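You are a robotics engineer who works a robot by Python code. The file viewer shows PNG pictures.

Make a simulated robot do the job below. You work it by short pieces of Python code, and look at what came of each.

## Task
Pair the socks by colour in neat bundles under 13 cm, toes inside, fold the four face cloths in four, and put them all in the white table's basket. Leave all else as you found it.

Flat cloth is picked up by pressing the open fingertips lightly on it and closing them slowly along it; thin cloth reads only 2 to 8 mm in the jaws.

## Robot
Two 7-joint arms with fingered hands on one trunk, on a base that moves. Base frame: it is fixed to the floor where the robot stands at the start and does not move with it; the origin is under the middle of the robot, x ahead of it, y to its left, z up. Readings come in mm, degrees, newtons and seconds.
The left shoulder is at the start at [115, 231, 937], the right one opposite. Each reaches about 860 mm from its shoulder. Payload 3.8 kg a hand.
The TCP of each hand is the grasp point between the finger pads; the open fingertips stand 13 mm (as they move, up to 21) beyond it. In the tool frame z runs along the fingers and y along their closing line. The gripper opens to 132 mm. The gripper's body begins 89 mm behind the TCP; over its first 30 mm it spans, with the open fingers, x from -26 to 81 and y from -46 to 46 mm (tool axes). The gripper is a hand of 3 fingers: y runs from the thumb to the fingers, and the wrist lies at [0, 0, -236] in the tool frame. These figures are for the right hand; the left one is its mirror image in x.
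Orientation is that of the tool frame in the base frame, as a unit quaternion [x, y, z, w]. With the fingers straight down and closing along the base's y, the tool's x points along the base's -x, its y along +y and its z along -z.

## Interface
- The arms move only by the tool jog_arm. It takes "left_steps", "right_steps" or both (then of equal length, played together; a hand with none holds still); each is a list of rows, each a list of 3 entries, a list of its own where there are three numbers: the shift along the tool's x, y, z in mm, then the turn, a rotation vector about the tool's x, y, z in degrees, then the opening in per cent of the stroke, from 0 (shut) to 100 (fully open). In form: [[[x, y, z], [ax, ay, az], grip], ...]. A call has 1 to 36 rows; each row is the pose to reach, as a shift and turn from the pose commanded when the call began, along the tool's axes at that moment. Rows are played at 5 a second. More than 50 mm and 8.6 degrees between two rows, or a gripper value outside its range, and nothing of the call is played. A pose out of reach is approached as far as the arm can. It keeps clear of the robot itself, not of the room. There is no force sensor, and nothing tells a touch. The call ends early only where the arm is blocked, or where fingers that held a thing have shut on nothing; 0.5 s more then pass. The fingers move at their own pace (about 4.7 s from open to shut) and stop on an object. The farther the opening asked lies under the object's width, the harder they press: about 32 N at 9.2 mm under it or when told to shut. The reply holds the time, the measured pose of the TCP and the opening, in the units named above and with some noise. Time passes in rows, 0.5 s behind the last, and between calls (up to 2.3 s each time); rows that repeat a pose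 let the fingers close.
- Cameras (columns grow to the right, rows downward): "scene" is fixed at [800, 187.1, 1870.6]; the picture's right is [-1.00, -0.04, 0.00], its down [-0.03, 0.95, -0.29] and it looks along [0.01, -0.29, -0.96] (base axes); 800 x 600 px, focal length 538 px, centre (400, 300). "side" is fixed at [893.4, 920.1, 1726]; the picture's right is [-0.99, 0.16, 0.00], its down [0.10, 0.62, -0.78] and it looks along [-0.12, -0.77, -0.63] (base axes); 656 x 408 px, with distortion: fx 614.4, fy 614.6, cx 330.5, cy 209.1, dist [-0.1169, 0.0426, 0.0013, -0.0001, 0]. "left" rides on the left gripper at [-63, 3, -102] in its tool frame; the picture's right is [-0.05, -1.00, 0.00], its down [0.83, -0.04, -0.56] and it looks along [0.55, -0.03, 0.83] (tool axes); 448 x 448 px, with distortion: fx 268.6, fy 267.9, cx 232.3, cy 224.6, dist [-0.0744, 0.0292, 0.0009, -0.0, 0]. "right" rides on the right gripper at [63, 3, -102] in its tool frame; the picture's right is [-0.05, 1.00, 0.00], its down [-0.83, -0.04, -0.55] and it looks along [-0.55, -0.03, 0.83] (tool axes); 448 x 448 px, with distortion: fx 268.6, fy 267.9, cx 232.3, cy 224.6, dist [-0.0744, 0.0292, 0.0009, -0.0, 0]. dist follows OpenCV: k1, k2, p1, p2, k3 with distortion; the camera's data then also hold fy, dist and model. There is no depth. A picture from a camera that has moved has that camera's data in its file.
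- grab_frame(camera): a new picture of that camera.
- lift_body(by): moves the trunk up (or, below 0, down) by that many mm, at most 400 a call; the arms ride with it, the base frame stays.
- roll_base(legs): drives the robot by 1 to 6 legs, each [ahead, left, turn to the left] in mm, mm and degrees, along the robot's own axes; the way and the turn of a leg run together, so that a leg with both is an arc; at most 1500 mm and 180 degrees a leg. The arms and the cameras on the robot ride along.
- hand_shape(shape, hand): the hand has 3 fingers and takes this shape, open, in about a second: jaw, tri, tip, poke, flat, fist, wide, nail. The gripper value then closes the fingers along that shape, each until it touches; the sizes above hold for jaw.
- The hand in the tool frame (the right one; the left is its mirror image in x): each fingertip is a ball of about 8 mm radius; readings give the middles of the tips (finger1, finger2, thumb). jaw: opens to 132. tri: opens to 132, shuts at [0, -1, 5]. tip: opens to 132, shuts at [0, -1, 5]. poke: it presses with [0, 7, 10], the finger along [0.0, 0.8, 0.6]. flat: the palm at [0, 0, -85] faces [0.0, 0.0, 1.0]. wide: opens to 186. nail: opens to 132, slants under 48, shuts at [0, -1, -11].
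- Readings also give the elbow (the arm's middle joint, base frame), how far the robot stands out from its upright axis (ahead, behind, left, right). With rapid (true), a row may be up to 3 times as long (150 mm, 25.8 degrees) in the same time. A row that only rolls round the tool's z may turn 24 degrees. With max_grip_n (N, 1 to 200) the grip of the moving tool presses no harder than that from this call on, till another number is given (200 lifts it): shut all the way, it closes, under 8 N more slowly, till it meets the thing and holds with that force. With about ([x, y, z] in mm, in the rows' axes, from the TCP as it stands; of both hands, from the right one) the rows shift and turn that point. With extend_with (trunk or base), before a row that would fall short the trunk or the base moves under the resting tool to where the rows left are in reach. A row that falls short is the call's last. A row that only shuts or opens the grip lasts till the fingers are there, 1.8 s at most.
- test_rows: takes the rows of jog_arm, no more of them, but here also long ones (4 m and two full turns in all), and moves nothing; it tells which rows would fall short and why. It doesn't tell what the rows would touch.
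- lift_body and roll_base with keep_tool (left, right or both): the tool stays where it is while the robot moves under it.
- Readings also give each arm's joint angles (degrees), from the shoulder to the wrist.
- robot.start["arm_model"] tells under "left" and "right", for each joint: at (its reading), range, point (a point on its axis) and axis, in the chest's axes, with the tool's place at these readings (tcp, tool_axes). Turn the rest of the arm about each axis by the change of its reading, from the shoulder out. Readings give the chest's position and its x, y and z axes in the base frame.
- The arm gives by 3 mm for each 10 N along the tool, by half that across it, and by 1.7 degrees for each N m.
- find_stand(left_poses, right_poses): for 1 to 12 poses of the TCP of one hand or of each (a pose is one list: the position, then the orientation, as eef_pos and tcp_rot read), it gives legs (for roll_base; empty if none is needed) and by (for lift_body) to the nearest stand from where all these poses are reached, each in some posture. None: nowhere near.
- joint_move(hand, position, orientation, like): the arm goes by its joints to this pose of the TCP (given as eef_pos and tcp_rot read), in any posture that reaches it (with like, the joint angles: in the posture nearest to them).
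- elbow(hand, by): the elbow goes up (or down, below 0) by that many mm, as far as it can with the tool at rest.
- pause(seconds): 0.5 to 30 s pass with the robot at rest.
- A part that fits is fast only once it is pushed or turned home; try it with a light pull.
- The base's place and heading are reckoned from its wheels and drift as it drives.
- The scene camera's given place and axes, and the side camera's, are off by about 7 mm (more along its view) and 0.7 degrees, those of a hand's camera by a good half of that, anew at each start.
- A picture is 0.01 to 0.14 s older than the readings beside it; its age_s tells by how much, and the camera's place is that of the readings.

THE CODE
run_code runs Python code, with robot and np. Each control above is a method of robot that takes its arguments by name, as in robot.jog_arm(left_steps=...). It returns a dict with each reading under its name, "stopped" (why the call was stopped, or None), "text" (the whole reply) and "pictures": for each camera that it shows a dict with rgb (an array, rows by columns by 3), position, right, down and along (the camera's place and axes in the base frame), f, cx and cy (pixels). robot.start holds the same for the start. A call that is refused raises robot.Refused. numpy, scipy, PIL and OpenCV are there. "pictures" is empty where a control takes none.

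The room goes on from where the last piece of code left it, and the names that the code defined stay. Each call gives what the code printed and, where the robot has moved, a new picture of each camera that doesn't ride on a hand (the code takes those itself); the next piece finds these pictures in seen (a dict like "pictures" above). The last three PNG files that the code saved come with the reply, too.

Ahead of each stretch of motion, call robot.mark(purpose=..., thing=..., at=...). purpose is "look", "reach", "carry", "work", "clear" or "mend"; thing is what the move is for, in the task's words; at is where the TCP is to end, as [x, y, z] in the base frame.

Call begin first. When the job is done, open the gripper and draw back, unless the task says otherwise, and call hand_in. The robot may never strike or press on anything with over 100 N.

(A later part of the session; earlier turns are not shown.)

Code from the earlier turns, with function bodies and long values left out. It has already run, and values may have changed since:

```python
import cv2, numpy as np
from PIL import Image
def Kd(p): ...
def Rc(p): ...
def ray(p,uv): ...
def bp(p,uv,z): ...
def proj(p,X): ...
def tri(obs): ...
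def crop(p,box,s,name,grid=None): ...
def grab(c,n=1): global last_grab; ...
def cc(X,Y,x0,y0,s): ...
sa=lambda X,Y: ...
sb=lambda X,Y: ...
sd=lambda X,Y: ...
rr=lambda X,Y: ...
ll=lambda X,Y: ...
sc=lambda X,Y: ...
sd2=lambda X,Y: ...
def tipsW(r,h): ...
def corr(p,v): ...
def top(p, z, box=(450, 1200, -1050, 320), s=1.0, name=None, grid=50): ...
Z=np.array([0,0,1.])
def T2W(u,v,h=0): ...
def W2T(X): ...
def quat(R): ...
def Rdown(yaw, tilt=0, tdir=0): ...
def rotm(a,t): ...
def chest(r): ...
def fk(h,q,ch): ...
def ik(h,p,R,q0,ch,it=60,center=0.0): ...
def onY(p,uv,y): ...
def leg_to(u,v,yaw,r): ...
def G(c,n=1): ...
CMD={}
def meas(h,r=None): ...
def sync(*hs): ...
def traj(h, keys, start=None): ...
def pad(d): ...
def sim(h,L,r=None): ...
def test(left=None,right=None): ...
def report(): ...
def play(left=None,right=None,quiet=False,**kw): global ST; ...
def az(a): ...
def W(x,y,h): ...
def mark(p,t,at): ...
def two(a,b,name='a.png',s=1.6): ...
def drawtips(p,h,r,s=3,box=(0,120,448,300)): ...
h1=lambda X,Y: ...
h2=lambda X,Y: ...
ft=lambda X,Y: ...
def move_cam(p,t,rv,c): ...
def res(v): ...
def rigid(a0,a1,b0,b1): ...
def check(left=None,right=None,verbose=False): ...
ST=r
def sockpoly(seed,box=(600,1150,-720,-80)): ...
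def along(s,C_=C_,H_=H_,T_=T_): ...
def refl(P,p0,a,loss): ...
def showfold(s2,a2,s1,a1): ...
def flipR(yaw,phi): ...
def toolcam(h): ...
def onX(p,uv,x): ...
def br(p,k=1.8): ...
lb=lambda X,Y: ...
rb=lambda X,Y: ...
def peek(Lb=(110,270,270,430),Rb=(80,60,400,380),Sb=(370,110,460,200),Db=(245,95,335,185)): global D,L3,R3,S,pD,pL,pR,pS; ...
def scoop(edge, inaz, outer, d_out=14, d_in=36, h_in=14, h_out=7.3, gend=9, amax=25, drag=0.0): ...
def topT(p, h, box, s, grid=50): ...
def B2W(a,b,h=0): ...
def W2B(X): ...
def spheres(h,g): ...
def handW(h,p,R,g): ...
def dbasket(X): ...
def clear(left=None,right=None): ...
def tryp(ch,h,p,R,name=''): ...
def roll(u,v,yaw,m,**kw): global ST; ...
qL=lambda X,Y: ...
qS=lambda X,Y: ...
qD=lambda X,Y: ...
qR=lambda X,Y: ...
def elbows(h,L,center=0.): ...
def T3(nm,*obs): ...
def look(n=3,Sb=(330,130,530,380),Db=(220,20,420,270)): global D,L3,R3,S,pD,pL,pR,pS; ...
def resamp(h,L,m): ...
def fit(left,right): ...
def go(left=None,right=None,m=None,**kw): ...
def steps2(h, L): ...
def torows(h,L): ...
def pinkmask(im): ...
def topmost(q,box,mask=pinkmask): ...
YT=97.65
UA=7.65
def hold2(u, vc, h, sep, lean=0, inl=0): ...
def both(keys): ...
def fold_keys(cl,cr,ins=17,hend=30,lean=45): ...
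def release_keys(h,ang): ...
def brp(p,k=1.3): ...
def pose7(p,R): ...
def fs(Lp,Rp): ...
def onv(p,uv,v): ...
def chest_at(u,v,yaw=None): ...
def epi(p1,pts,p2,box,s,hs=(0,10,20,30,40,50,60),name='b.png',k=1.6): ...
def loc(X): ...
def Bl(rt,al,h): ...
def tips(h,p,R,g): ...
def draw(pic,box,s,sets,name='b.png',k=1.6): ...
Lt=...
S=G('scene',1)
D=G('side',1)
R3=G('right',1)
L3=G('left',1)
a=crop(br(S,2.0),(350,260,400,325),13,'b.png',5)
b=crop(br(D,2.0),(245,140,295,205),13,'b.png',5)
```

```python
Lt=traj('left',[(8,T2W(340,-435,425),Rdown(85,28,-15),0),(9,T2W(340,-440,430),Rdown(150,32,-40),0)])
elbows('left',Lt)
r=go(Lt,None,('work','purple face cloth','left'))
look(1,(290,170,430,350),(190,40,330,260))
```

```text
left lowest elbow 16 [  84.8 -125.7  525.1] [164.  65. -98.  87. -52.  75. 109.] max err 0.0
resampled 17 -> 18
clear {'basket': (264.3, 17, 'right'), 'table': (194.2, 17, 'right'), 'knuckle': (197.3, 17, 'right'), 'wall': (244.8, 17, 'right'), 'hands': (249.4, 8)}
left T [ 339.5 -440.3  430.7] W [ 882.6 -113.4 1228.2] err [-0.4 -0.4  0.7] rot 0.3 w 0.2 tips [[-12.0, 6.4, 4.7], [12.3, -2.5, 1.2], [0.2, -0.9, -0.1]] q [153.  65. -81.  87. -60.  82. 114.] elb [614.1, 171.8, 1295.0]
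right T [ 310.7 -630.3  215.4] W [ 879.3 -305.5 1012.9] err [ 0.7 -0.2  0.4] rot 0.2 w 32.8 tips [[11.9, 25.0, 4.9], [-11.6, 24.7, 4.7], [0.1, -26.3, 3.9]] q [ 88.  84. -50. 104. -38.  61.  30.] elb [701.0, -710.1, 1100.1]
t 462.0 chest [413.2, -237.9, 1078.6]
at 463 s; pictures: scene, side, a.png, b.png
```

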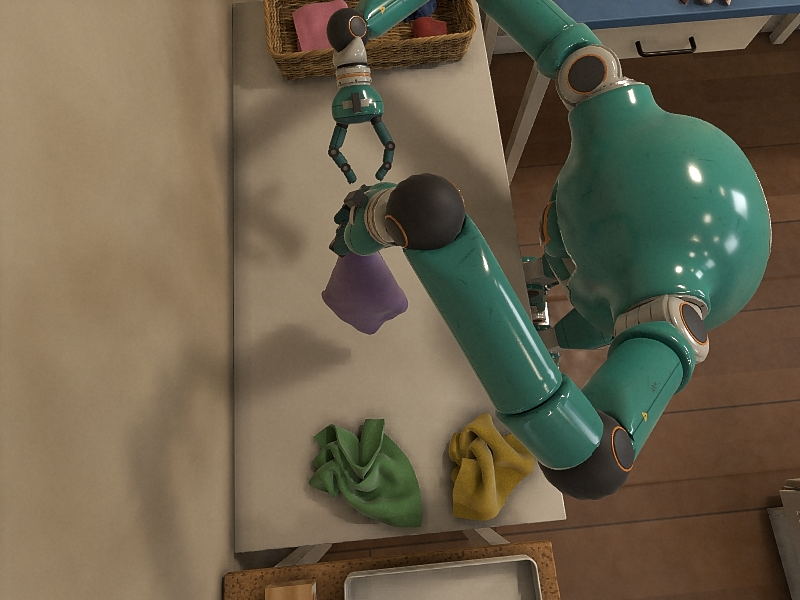

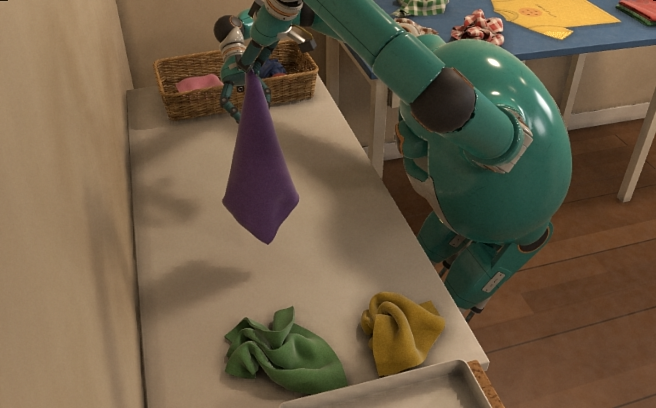

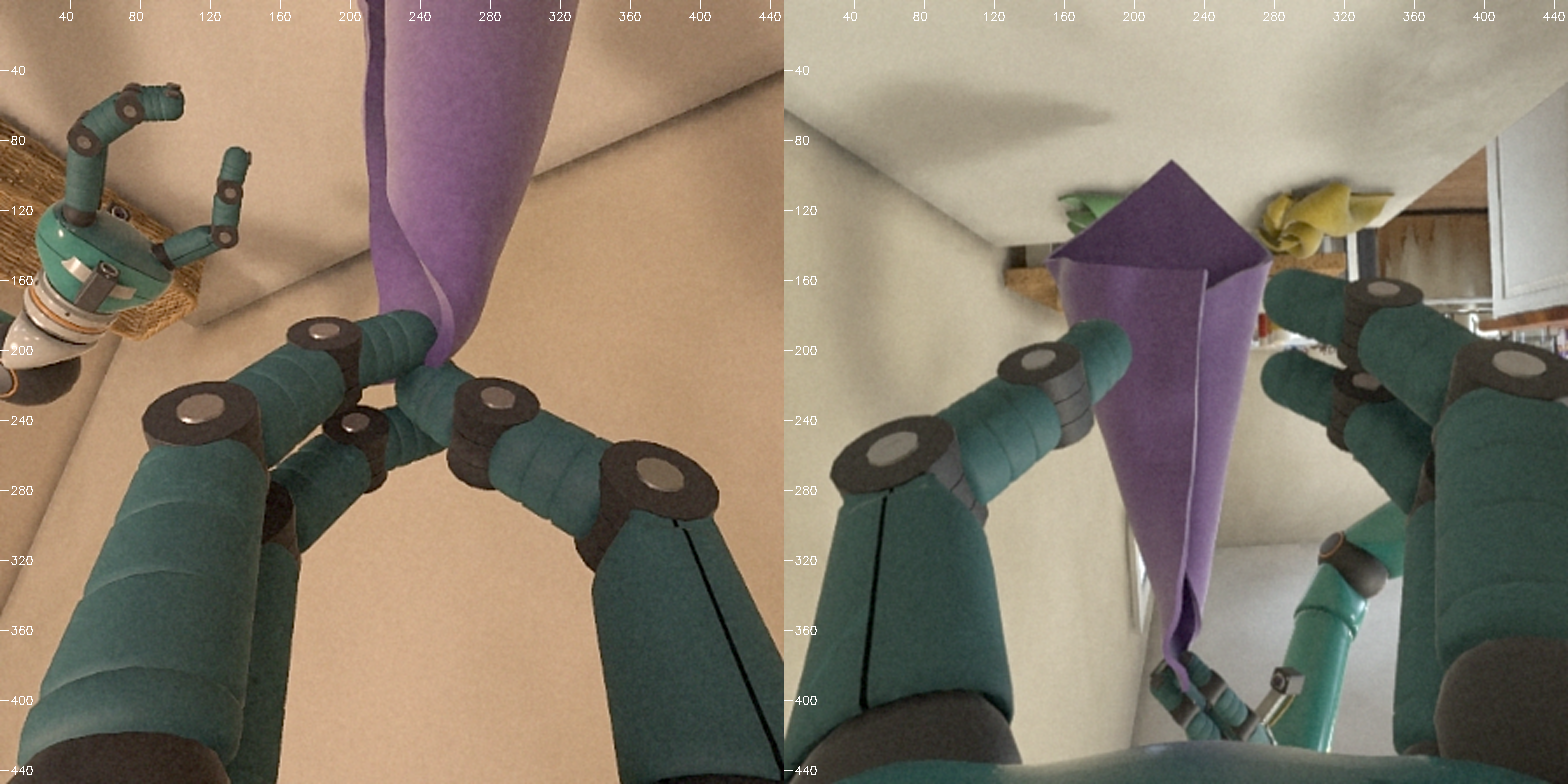

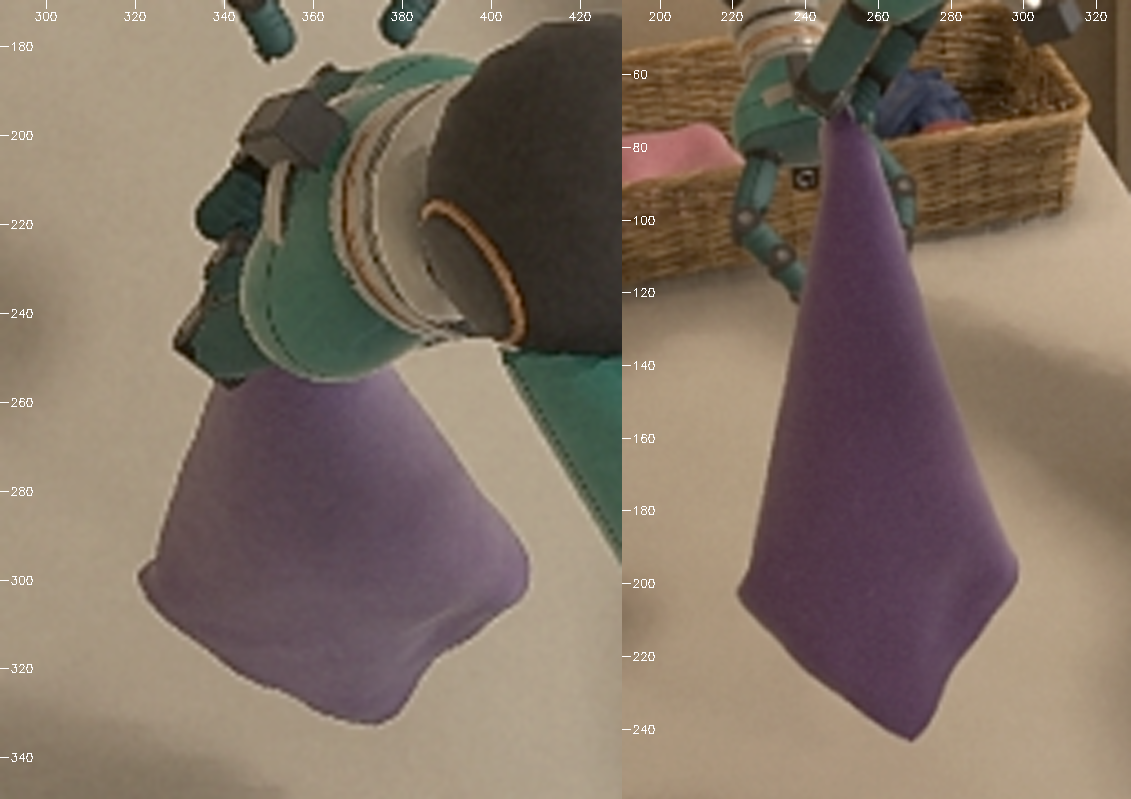

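```python
L3=G('left',1);R3=G('right',1);S=G('scene',1);D=G('side',1)
a=crop(br(R3,1.5),(140,80,300,400),3,'a.png',20); b=crop(br(L3,1.5),(170,0,350,240),4,'a.png',20); Image.fromarray(np.hstack([a,b])).save('a.png')
crop(br(R3,1.7),(200,125,290,215),10,'b.png',10);
```

```text
at 465 s; pictures: a.png, b.png
```

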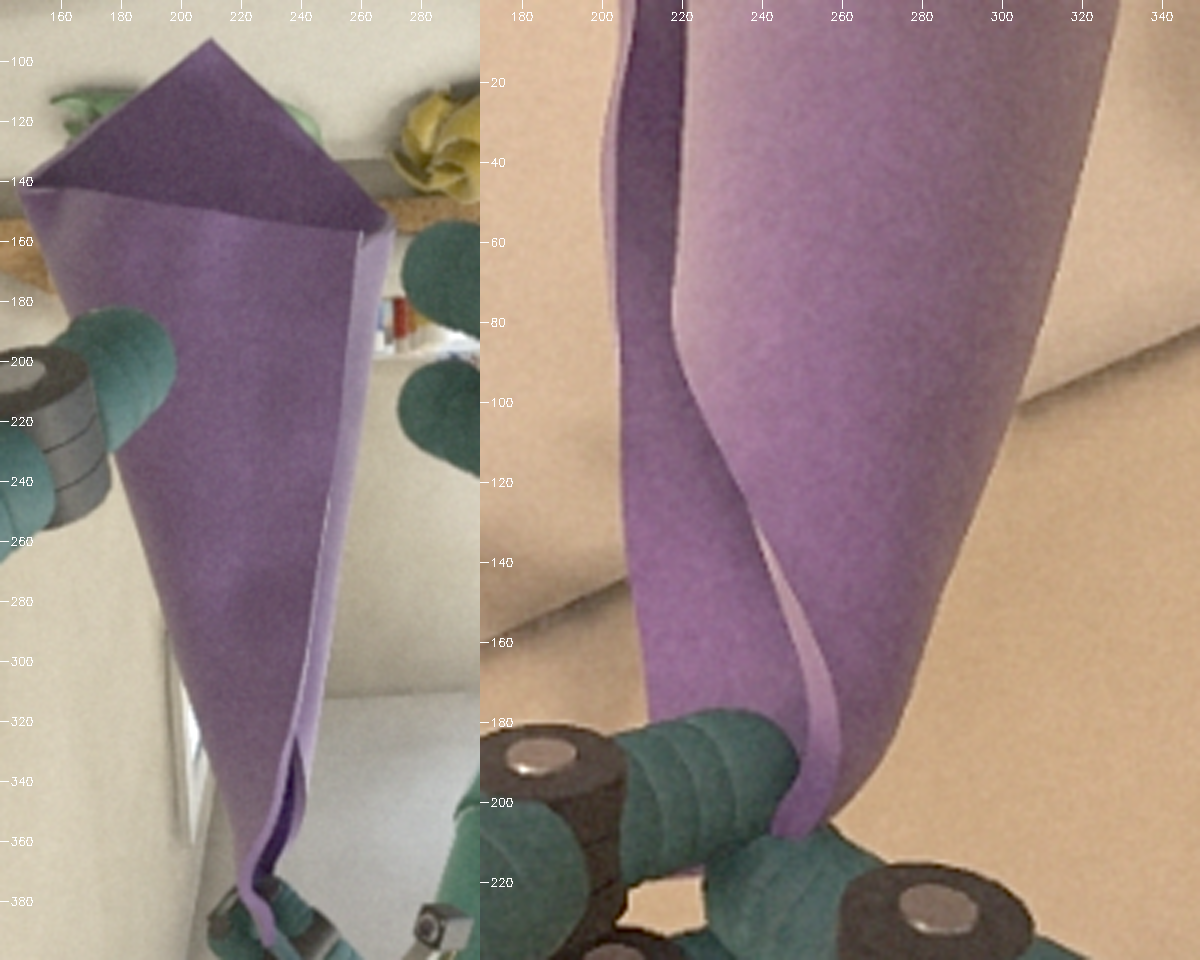

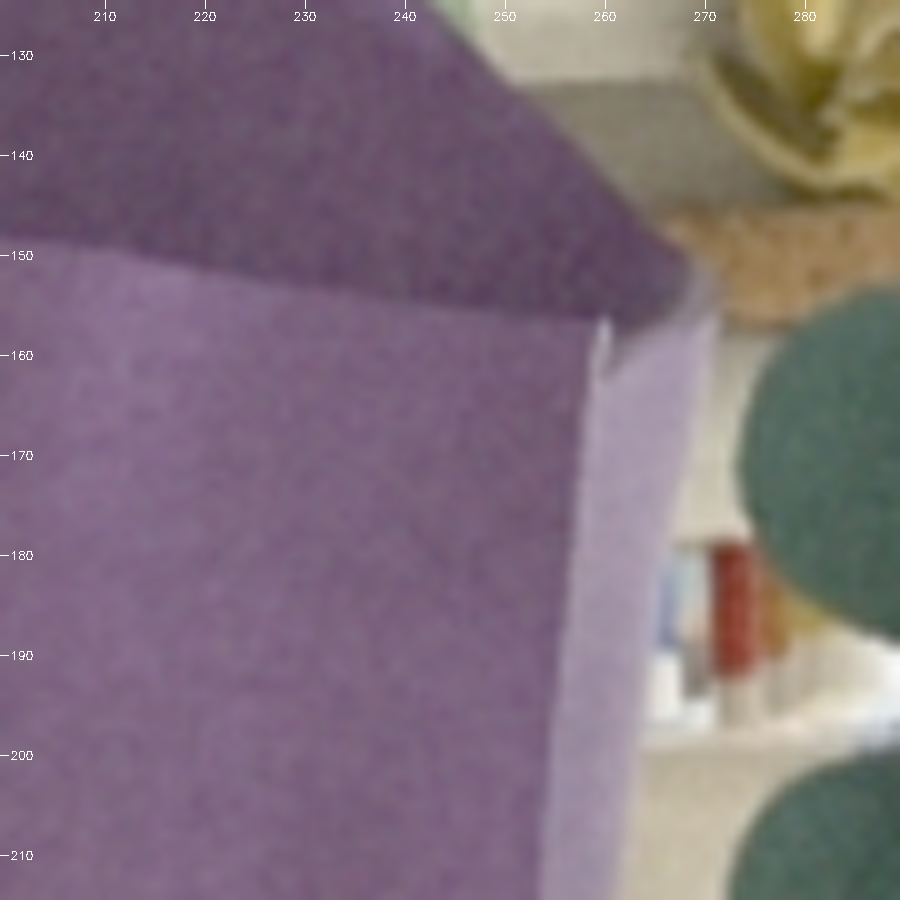

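```python
import time
fr=[G('right',1) for i in range(12)]
ims=[crop(br(f,1.5),(135,80,295,230),2,'a.png',None) for f in fr]
Image.fromarray(np.vstack([np.hstack(ims[i*4:i*4+4]) for i in range(3)])).save('a.png')
print([k for k in fr[0].keys()])
```

```text
['position', 'right', 'down', 'along', 'f', 'cx', 'cy', 'fy', 'dist', 'model', 'age_s', 'rgb']
at 466 s; pictures: a.png
```

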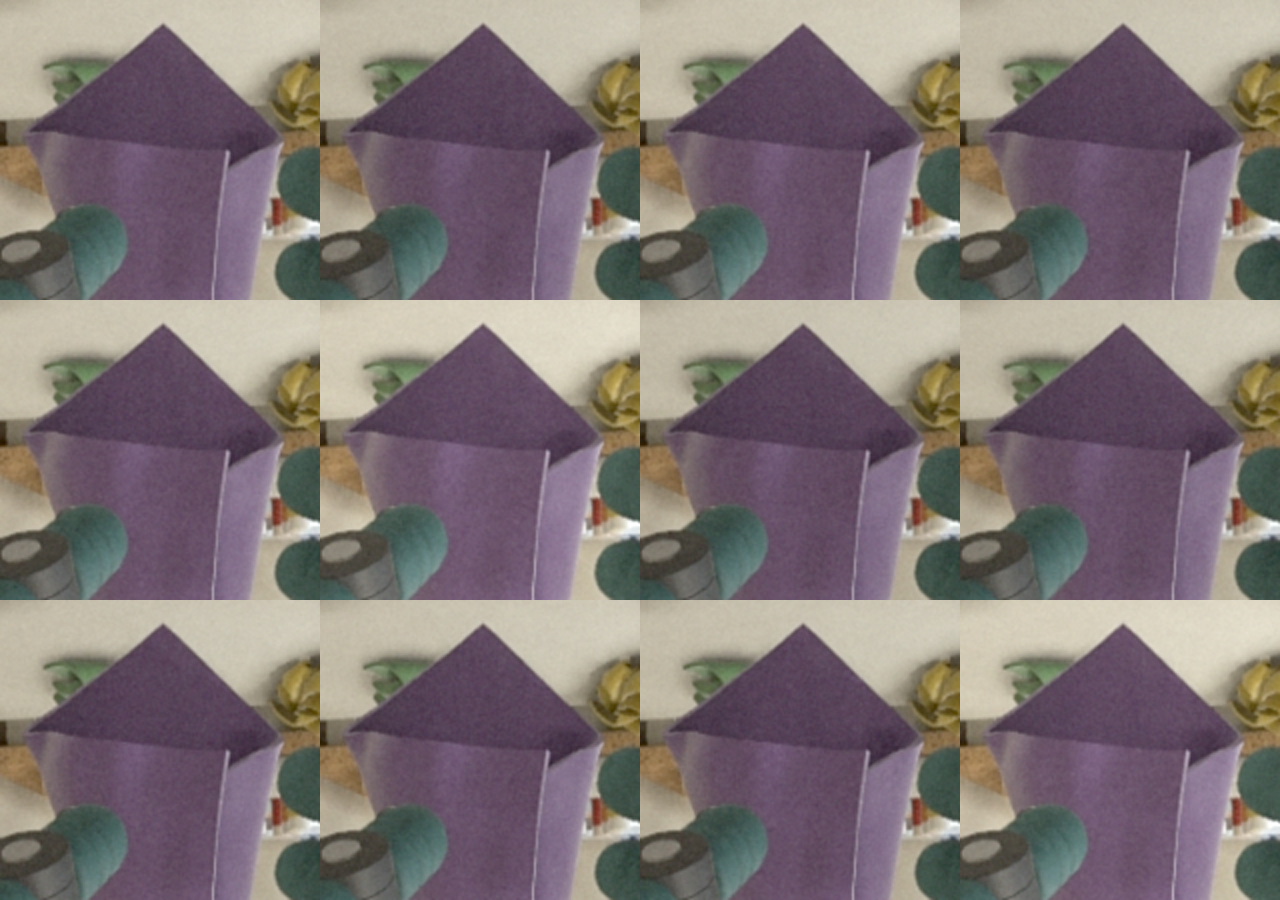

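```python
L3=G('left',2);R3=G('right',2);S=G('scene',2);D=G('side',2)
a=crop(br(R3,1.5),(135,80,295,400),3,'a.png',20); b=crop(br(L3,1.5),(170,0,350,240),4,'a.png',20); Image.fromarray(np.hstack([a,b])).save('a.png')
a=crop(br(S,1.7),(310,240,420,345),7,'b.png',10); b=crop(br(D,1.7),(205,150,315,255),7,'b.png',10); Image.fromarray(np.hstack([a,b])).save('b.png')
```

```text
at 466 s; pictures: a.png, b.png
```

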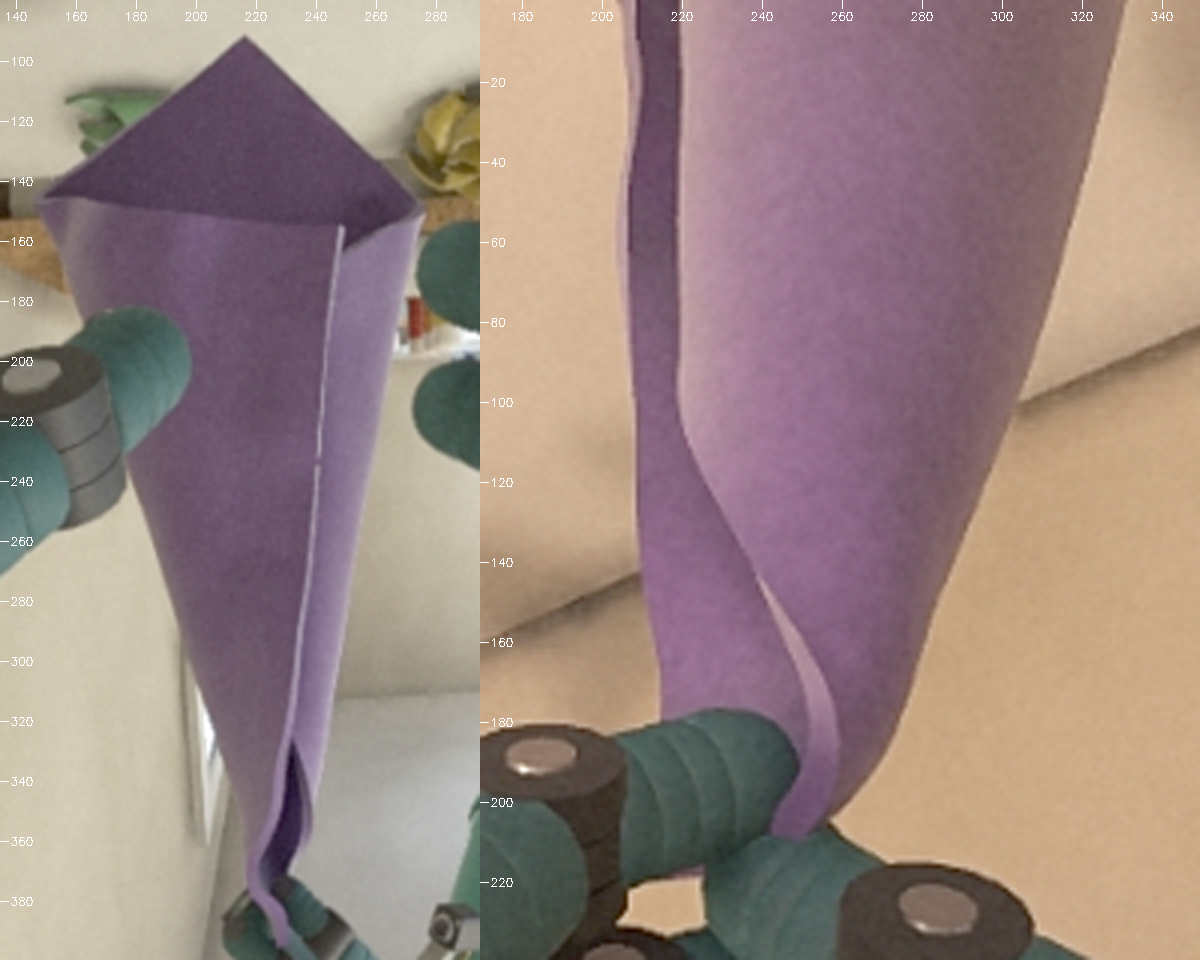

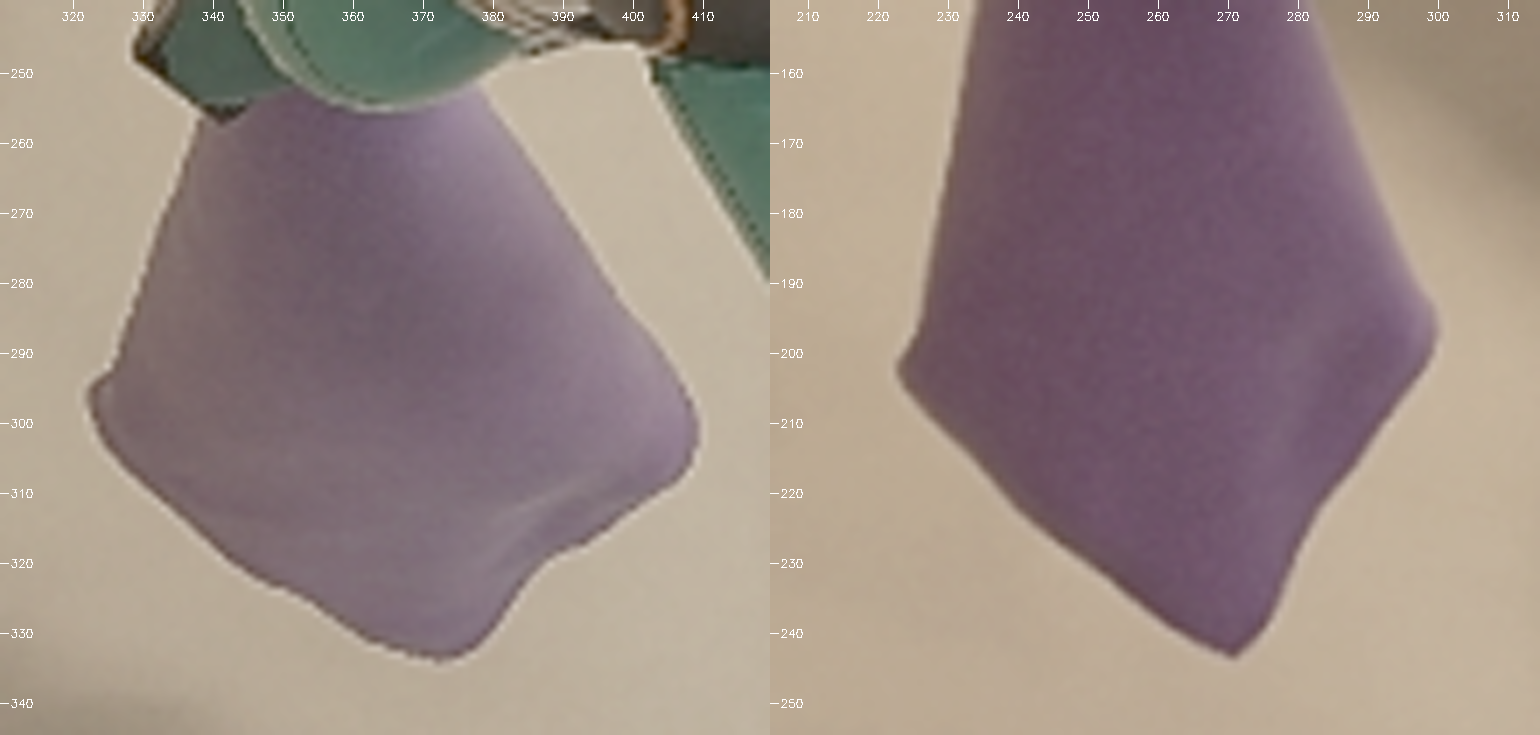

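```python
for nm,s_,d_,r_ in [('far crease',(322.5,296),(223,202),(147,147)),('near crease',(409,301),(300,197),(276,151)),('D',(373,333),(271,243),(216,92))]:
    X=T3(nm,(S,s_),(D,d_),(R3,r_)); print('   ',W2T(X))
def curve3(p1,pts1,p2,pts2):
    # points of curve 1 lifted to 3D where their epipolar line meets curve 2
    c2=np.array(pts2,float); tt=np.linspace(0,len(c2)-1,200); c2=np.c_[np.interp(tt,range(len(c2)),c2[:,0]),np.interp(tt,range(len(c2)),c2[:,1])]
    out=[]
    for uv in pts1:
        best=min(((tri([(p1,uv),(p2,q)])) for q in c2),key=lambda x:max(x[1])); out.append(best[0]); print(uv,W2T(best[0]),best[1])
    return out
hem=curve3(L3,[(208,0),(209,20),(206.5,50),(207,80),(209,120),(214,165)],R3,[(249,155),(245,185),(241,230),(237,275),(233,320),(226,348),(217,368)])
pl=CMD['left'][0]
for d in np.arange(200,330,15):
    X=np.array(R3['position'])+d*ray(R3,(249,155))[0]; print(d,W2T(X),round(np.linalg.norm(X-pl)),proj(L3,X))
```

```text
far crease [952. -99.] h 136 [1.1, 1.7, 2.8]
    [ 410.6 -435.   135.9]
near crease [793. -92.] h 140 [1.8, 2.8, 2.5]
    [ 253.6 -407.4  139.5]
D [862. -54.] h 49 [1.1, 1.1, 1.5]
    [ 326.8 -378.5   49. ]
(208, 0) [ 307.2 -469.1  261.7] [0.1, 0.1]
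(209, 20) [ 310.5 -465.5  287. ] [0.1, 0.1]
(206.5, 50) [ 314.4 -464.6  316.7] [0.0, 0.0]
(207, 80) [ 319.  -462.7  342. ] [0.1, 0.1]
(209, 120) [ 326.9 -462.3  368.2] [0.1, 0.1]
(214, 165) [ 337.8 -462.8  390.8] [1.5, 1.5]
200 [ 298.6 -555.1  177.7] 280 [153.4   4.5]
215 [ 297.4 -540.5  174.4] 278 [162.4  -7.8]
230 [ 296.2 -525.9  171.2] 276 [171.9 -20.8]
245 [ 295.  -511.3  168. ] 275 [182.  -34.6]
260 [ 293.8 -496.7  164.7] 275 [192.8 -49.6]
275 [ 292.6 -482.1  161.5] 276 [204.3 -65.8]
290 [ 291.4 -467.5  158.2] 277 [216.6 -83.6]
305 [ 290.2 -452.9  155. ] 280 [ 229.8 -103.4]
320 [ 289.  -438.3  151.8] 283 [ 244.2 -125.9]
at 466 s; pictures: none, as the robot has not moved
```

```python
As=T2W(292,-478,160)
for azz,ln,top_ in [(12,60,1),(20,60,1),(20,70,1),(12,60,0),(20,60,0),(47,65,1)]:
    R=Rdown(azz+180*top_,ln,azz)
    for back in (0,50):
        tryp(chest(ST),'right',As+Z*16+az(azz)*(14-back),R,f'{azz},{ln},{top_},{back}')
azz=18; R=Rdown(azz+180,62,azz)
Rt=traj('right',[(10,T2W(255,-560,200),Rdown(150,45,65),26),(10,As+Z*18-az(azz)*45,R,22)])
elbows('right',Rt); _,Rt=fit(None,Rt); print(clear(None,Rt)); print(check(None,Rt,True))
```

```text
12,60,1,0     right  err    0 q [ 141.   37. -100.  131. -132.   92.   37.] elbow h 437
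   12,60,1,50    right  err    0 q [ 146.   32. -100.  138. -126.   96.   47.] elbow h 459
   20,60,1,0     right  err    0 q [ 136.   42.  -96.  134. -139.   89.   28.] elbow h 416
   20,60,1,50    right  err    0 q [ 141.   39.  -98.  143. -135.   94.   38.] elbow h 438
   20,70,1,0     right  err    0 q [ 139.   37. -106.  137. -150.   95.   40.] elbow h 425
   20,70,1,50    right  err    0 q [ 162.   24. -121.  144. -140.   89.   66.] elbow h 515
   12,60,0,0     right  err    0 q [ 149.   35. -106.  131. -129.   86. -138.] elbow h 469
   12,60,0,50    right  err    0 q [ 151.   31. -103.  137. -125.   92. -131.] elbow h 479
   20,60,0,0     right  err    0 q [ 147.   40. -107.  134. -136.   81. -143.] elbow h 465
   20,60,0,50    right  err    0 q [ 149.   38. -104.  143. -133.   88. -136.] elbow h 473
   47,65,1,0     right  err    0 q [ 101.   58.  -68.  140. -155.   68.  -12.] elbow h 271
   47,65,1,50    right  err   16 q [  55.   -1.  -11.  144. -164.  106.  -88.] elbow h -4
right lowest elbow 0 [   79.9 -1007.7   306.5] [ 89.  84. -50. 106. -41.  60.  28.] max err 0.2
{'basket': (277.9, 0, 'right'), 'table': (156.0, 17, 'right'), 'knuckle': (163.2, 17, 'right'), 'wall': (250.1, 0, 'right'), 'hands': (167.0, 17)}
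right 20 rows, max step 10.8 mm 7.6 deg
right sim err 0.0@16 qmin [  90.   36.  -96.  106. -134.   53.   27.] qmax [140.  86. -50. 144. -41. 101.  41.] elbow zmin 1104
every row is in reach
right fingertips at the last pose, as now bent (base frame): [[816.0, -192.0, 984.0], [805.0, -195.0, 963.0], [794.0, -145.0, 974.0]]
True
at 466 s; pictures: scene, side
```

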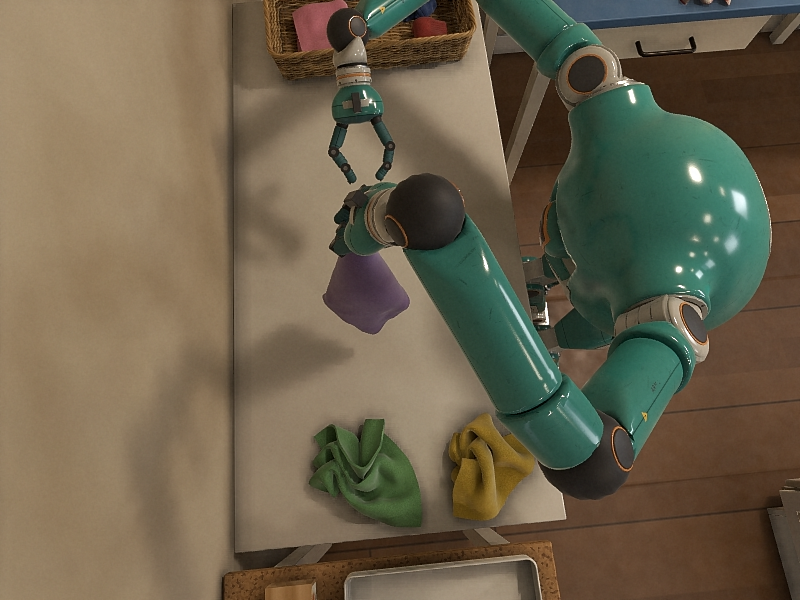

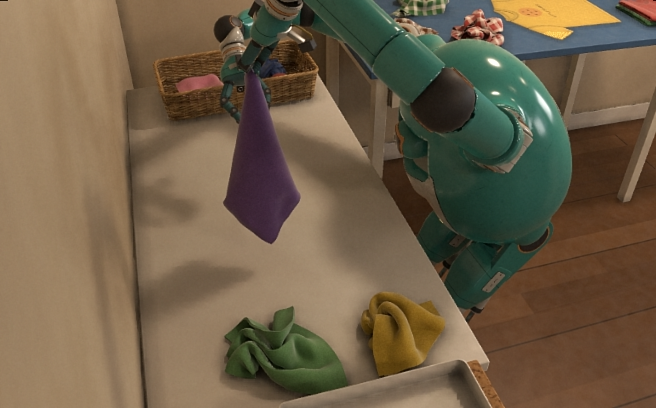

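```python
azz=14; RA=Rdown(azz+180,62,azz); nrm=az(azz+90)
Rt=traj('right',[(10,T2W(262,-570,205),Rdown(148,46,62),26),(11,As+Z*22-az(azz)*38-nrm*10,RA,22)])
r=go(None,Rt,('reach','purple face cloth'))
peek((150,0,350,200),(110,60,370,320),(330,230,430,330),(220,130,340,250))
```

```text
clear {'basket': (277.8, 0, 'right'), 'table': (160.2, 18, 'right'), 'knuckle': (167.4, 18, 'right'), 'wall': (249.9, 0, 'right'), 'hands': (162.5, 18)}
left T [ 339.2 -440.2  430.4] W [ 882.3 -113.3 1227.9] err [-0.7 -0.3  0.4] rot 0.1 w 0.2 tips [[-12.0, 6.4, 4.7], [12.3, -2.5, 1.2], [0.2, -0.9, -0.1]] q [153.  65. -81.  87. -61.  82. 114.] elb [614.1, 171.8, 1295.0]
right T [ 255.9 -491.4  182.1] W [ 806.5 -175.2  979.6] err [0.4 0.8 0.1] rot 0.3 w 22.8 tips [[12.2, 19.9, 5.0], [-11.5, 20.4, 5.8], [1.0, -20.2, 4.0]] q [ 138.   36.  -94.  141. -133.  104.   40.] elb [786.0, -426.0, 1218.2]
t 470.5 chest [413.1, -237.6, 1078.6]
at 471 s; pictures: scene, side, a.png, b.png
```

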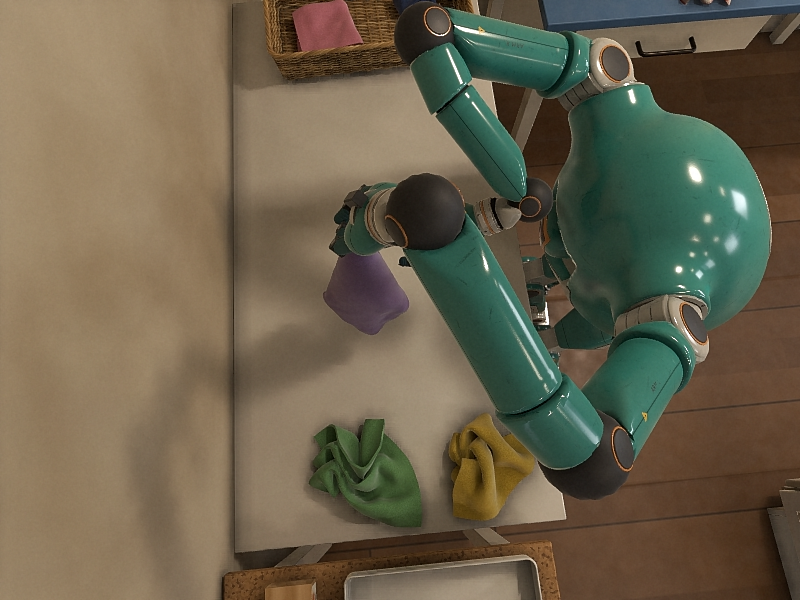

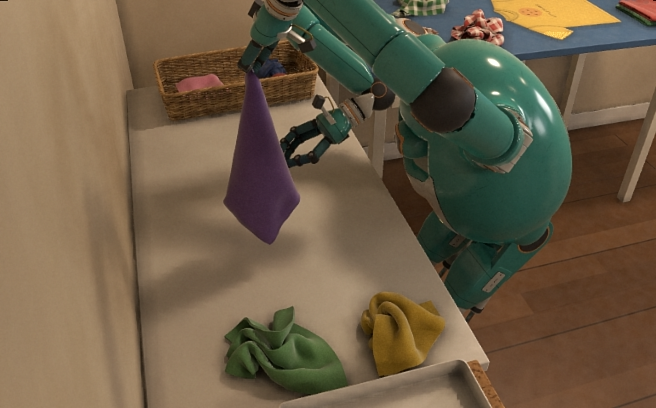

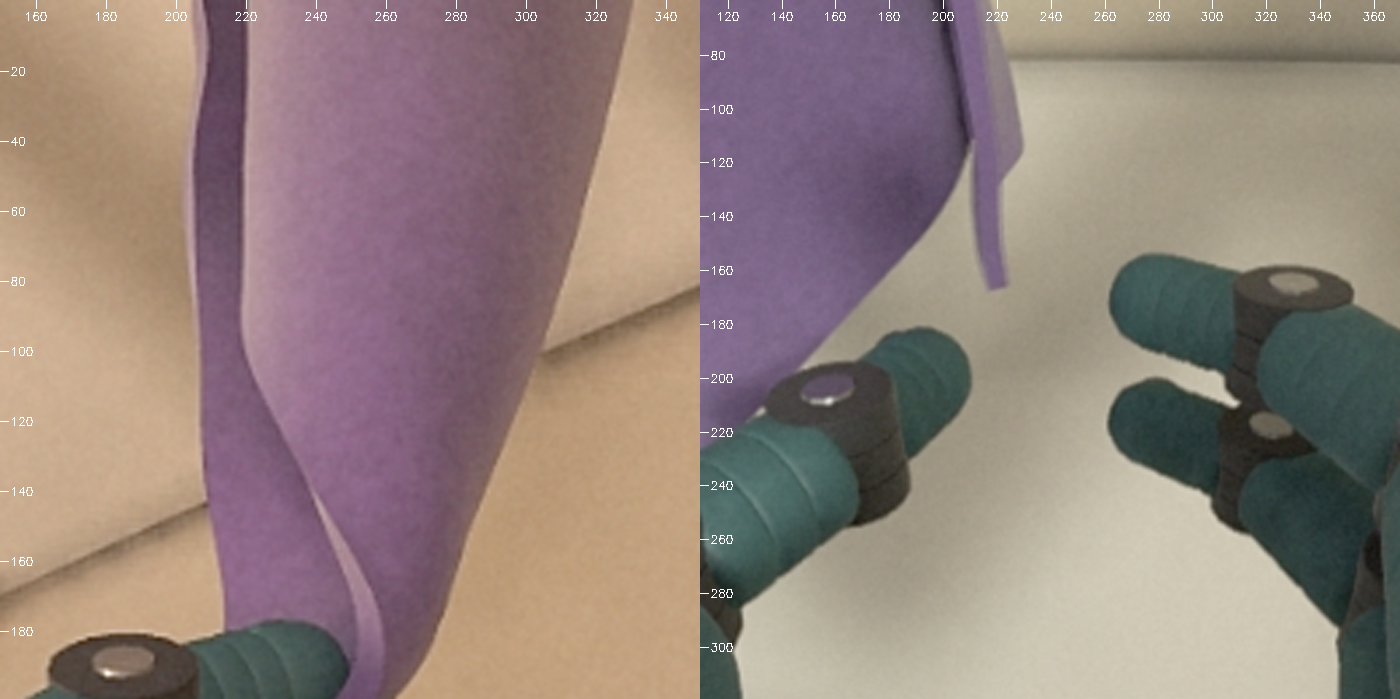

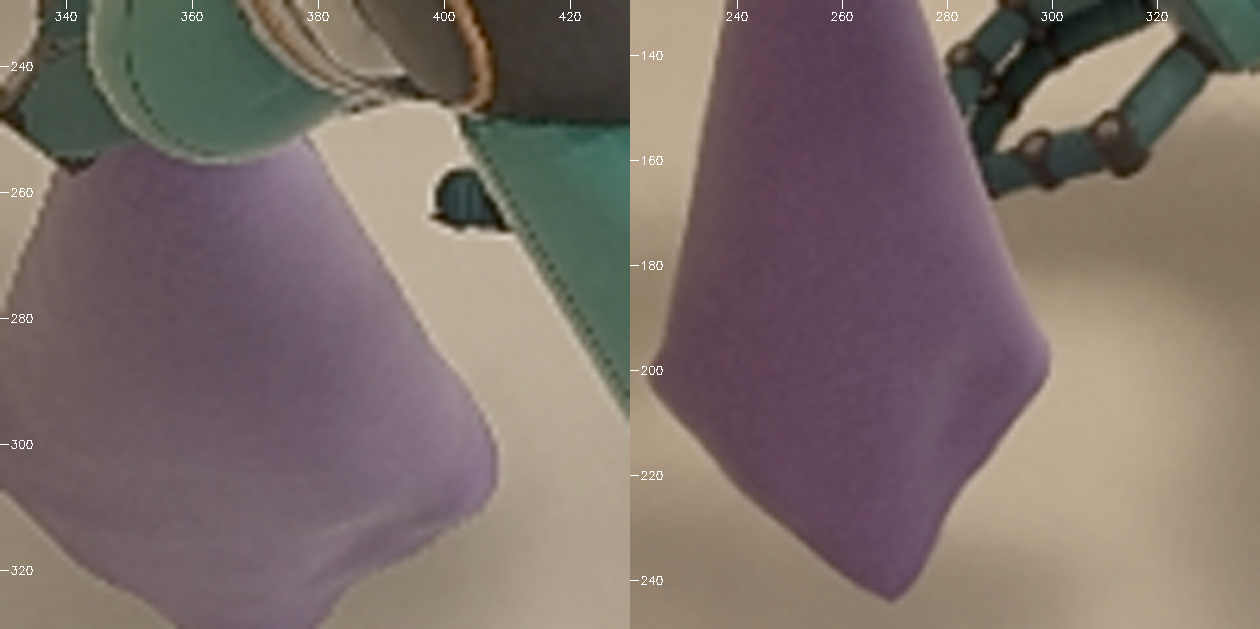

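```python
R3=G('right',2)
As=T3('A*',(fr[0],(249,155)),(R3,(220,167))); print(W2T(As))
p,R=CMD['right']; print('tool',R.T@(As-p))
inn=curve3(fr[0],[(250,163),(256,160),(264,156),(272,152)],R3,[(211,112),(198,142),(170,172),(145,198),(110,225),(80,245)])
for X in inn: print('tool',(R.T@(X-p)).round())
hm=curve3(fr[0],[(247,170),(245,185),(243,205)],R3,[(220,167),(217,150),(215,115),(211,80),(206,55),(200,20)])
for X in hm: print('tool',(R.T@(X-p)).round())
crop(br(R3,1.4),(60,0,380,300),3,'a.png',20);
```

```text
A* [ 841. -157.] h 161 [0.6, 0.6]
[ 292.8 -478.3  161.1]
tool [-0.3 -9.6 44. ]
(250, 163) [ 289.5 -451.9  163.8] [0.1, 0.1]
(256, 160) [ 281.9 -443.7  159.1] [0.1, 0.1]
(264, 156) [ 270.6 -429.8  151.9] [0.1, 0.1]
(272, 152) [ 257.1 -407.9  142.5] [0.0, 0.0]
tool [  2. -36.  42.]
tool [ -5. -45.  39.]
tool [-16. -60.  34.]
tool [-30. -84.  28.]
(247, 170) [ 295.  -477.5  175.6] [0.0, 0.0]
(245, 185) [ 297.8 -477.9  190.7] [0.0, 0.0]
(243, 205) [ 300.8 -477.7  210.8] [0.1, 0.1]
tool [ 14. -10.  39.]
tool [28. -9. 35.]
tool [47. -9. 28.]
at 471 s; pictures: a.png
```

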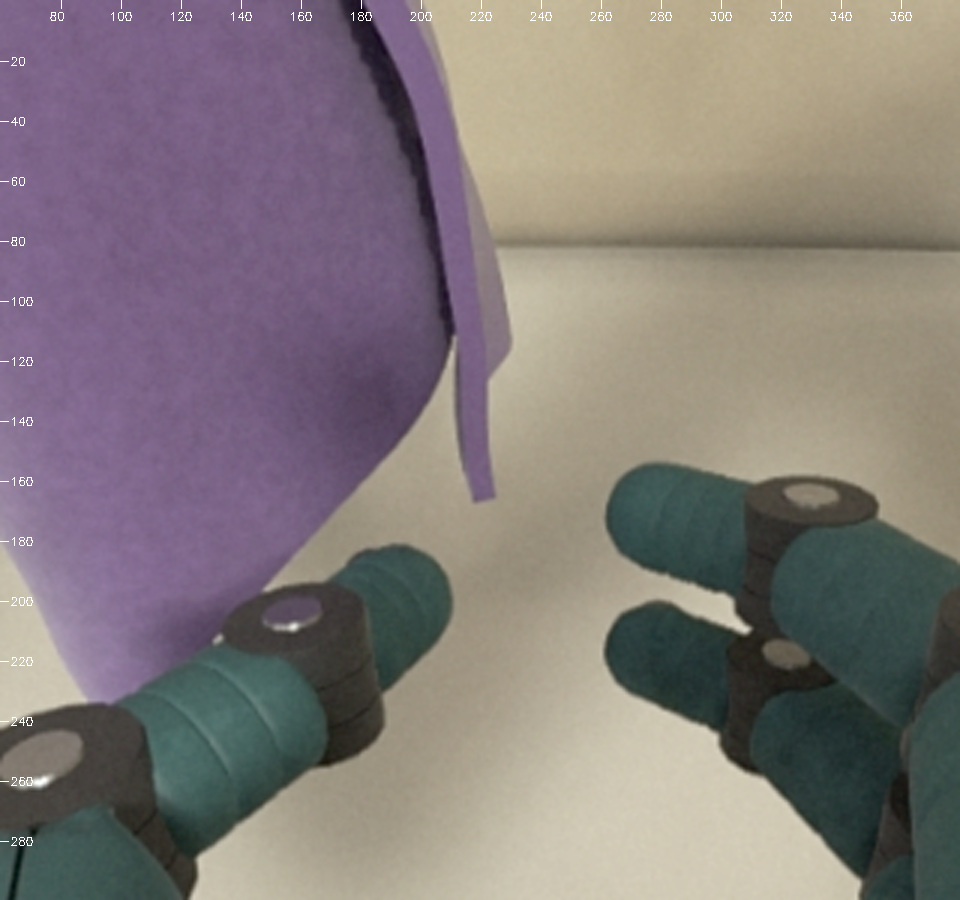

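```python
p,R=CMD['right']
def tl(x,y,z): return p+R@np.array([x,y,z])
Rt=traj('right',[(3,tl(16,-4,26),R,22),(3,tl(24,-3.5,51),R,22),(5,tl(24.3,-6,52),R,0),(2,None,None,0)])
r=go(None,Rt,('reach','purple face cloth'))
peek((150,0,350,240),(110,60,370,320),(330,230,430,330),(220,130,340,250))
```

```text
clear {'basket': (484.4, 0, 'right'), 'table': (158.1, 8, 'right'), 'knuckle': (166.0, 9, 'right'), 'wall': (257.0, 0, 'left'), 'hands': (134.1, 12)}
left T [ 339.4 -440.5  430.6] W [ 882.5 -113.6 1228.1] err [-0.5 -0.6  0.6] rot 0.1 w 0.2 tips [[-12.0, 6.4, 4.7], [12.3, -2.5, 1.2], [0.2, -0.9, -0.1]] q [154.  65. -81.  87. -60.  82. 114.] elb [614.0, 172.0, 1294.1]
right T [ 312.3 -479.4  179.4] W [ 860.8 -155.8  976.9] err [0.6 0.5 0.4] rot 0.2 w 8.0 tips [[11.5, 8.4, 2.7], [-12.0, 7.1, 2.1], [-0.1, -4.8, -0.4]] q [ 139.   39.  -99.  132. -136.   93.   34.] elb [784.1, -439.9, 1226.0]
t 474.8 chest [413.4, -237.8, 1077.7]
at 475 s; pictures: scene, side, a.png, b.png
```

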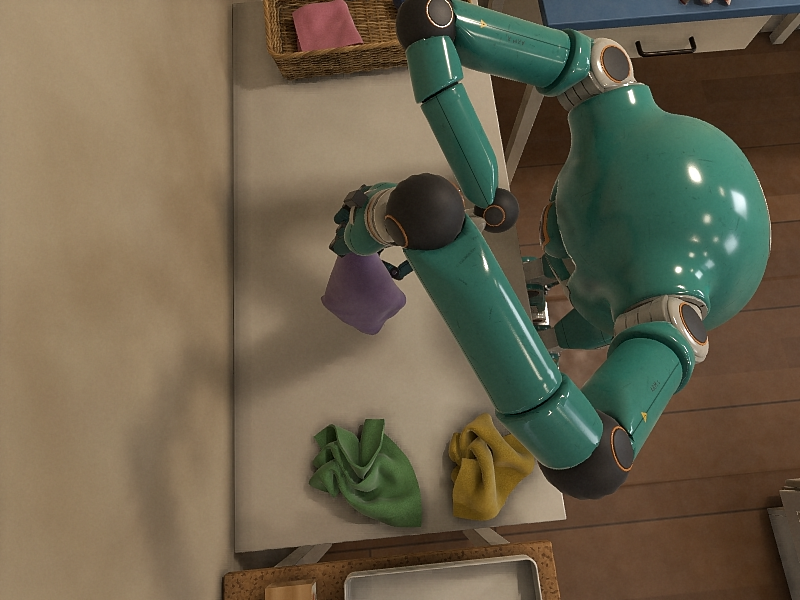

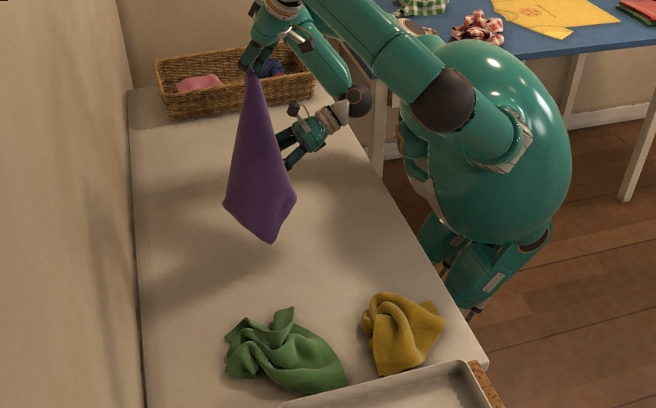

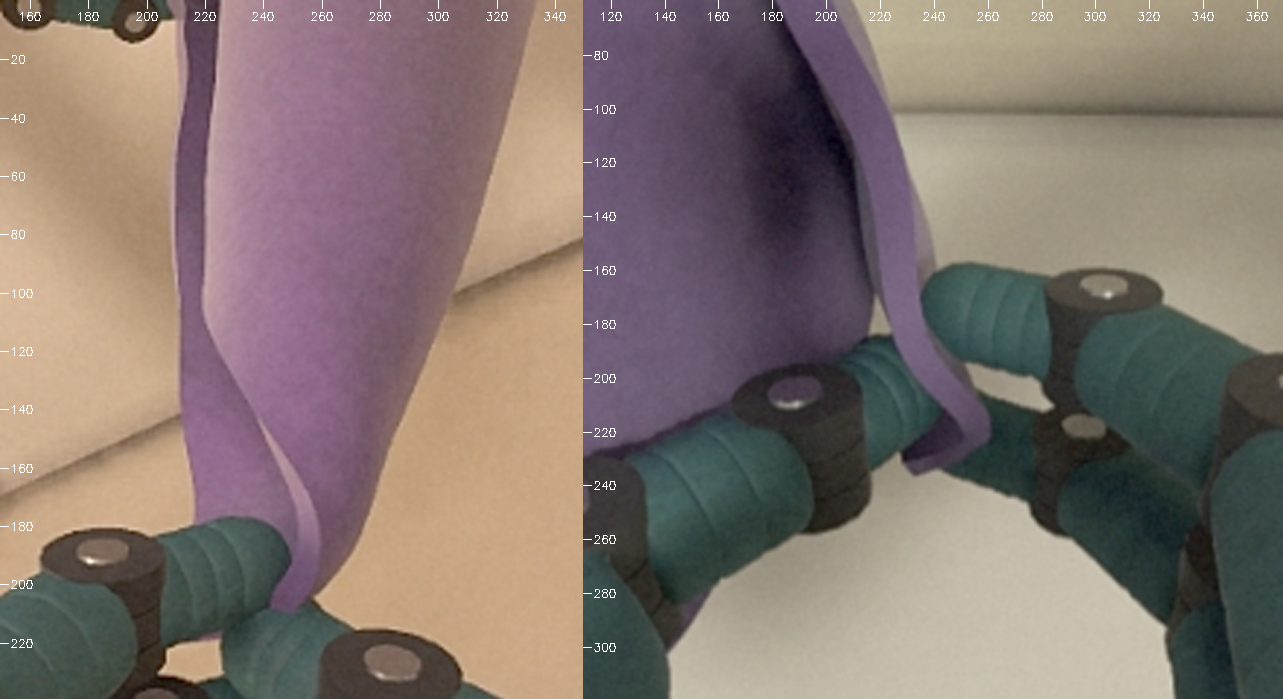

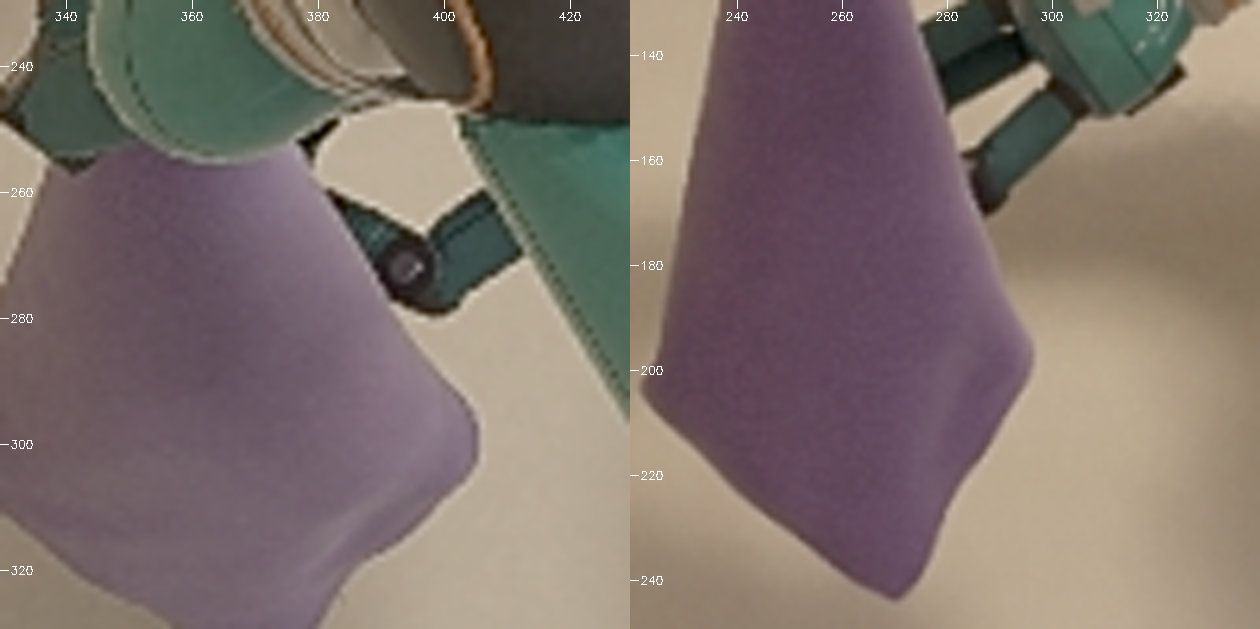

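```python
Lt=traj('left',[(5,T2W(335,-435,415),Rdown(138,33,-48),0),(5,T2W(325,-425,385),Rdown(124,35,-58),0),(9,T2W(290,-412,325),Rdown(YT,40,-72),0)])
Rt=traj('right',[(5,T2W(308,-540,203),Rdown(216,52,34),0),(5,T2W(304,-600,238),Rdown(238,40,50),0),(9,T2W(290,-648,325),Rdown(YT+180,14,30),0)])
print([round(np.linalg.norm(a[0]-b[0])) for a,b in zip(Lt,Rt)])
elbows('left',Lt);elbows('right',Rt)
r=go(Lt,Rt,('work','purple face cloth'))
look(1,(300,100,460,320),(190,20,350,240))
```

```text
[252, 248, 244, 241, 238, 236, 233, 232, 231, 230, 227, 224, 223, 223, 224, 227, 230, 234, 236]
left lowest elbow 18 [ 94.5 -34.3 410.9] [130.  82. -70. 107. -49.  69.  58.] max err 0.0
right lowest elbow 0 [ 192.5 -778.9  433.5] [ 140.   44.  -99.  135. -136.   87.   30.] max err 0.0
clear {'basket': (389.3, 9, 'right'), 'table': (161.4, 0, 'right'), 'knuckle': (170.0, 0, 'right'), 'wall': (253.4, 5, 'left'), 'hands': (126.8, 2)}
left T [ 289.3 -412.5  326.3] W [ 829.1  -92.5 1123.8] err [-0.7 -0.6  1.3] rot 0.2 w 0.0 tips [[-12.0, 6.4, 4.7], [12.3, -2.5, 1.2], [0.5, 1.2, 0.6]] q [130.  82. -71. 107. -49.  68.  58.] elb [584.9, 257.0, 1208.9]
right T [ 290.4 -648.2  325.7] W [ 861.6 -326.  1123.2] err [ 0.4 -0.2  0.7] rot 0.2 w 7.2 tips [[11.5, 8.4, 2.7], [-11.9, 6.5, 3.3], [0.0, -4.4, 0.1]] q [ 151.   74.  -87.  105.  -63.   91. -116.] elb [705.0, -623.1, 1274.2]
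t 479.5 chest [413.3, -237.9, 1077.9]
at 480 s; pictures: scene, side, a.png, b.png
```

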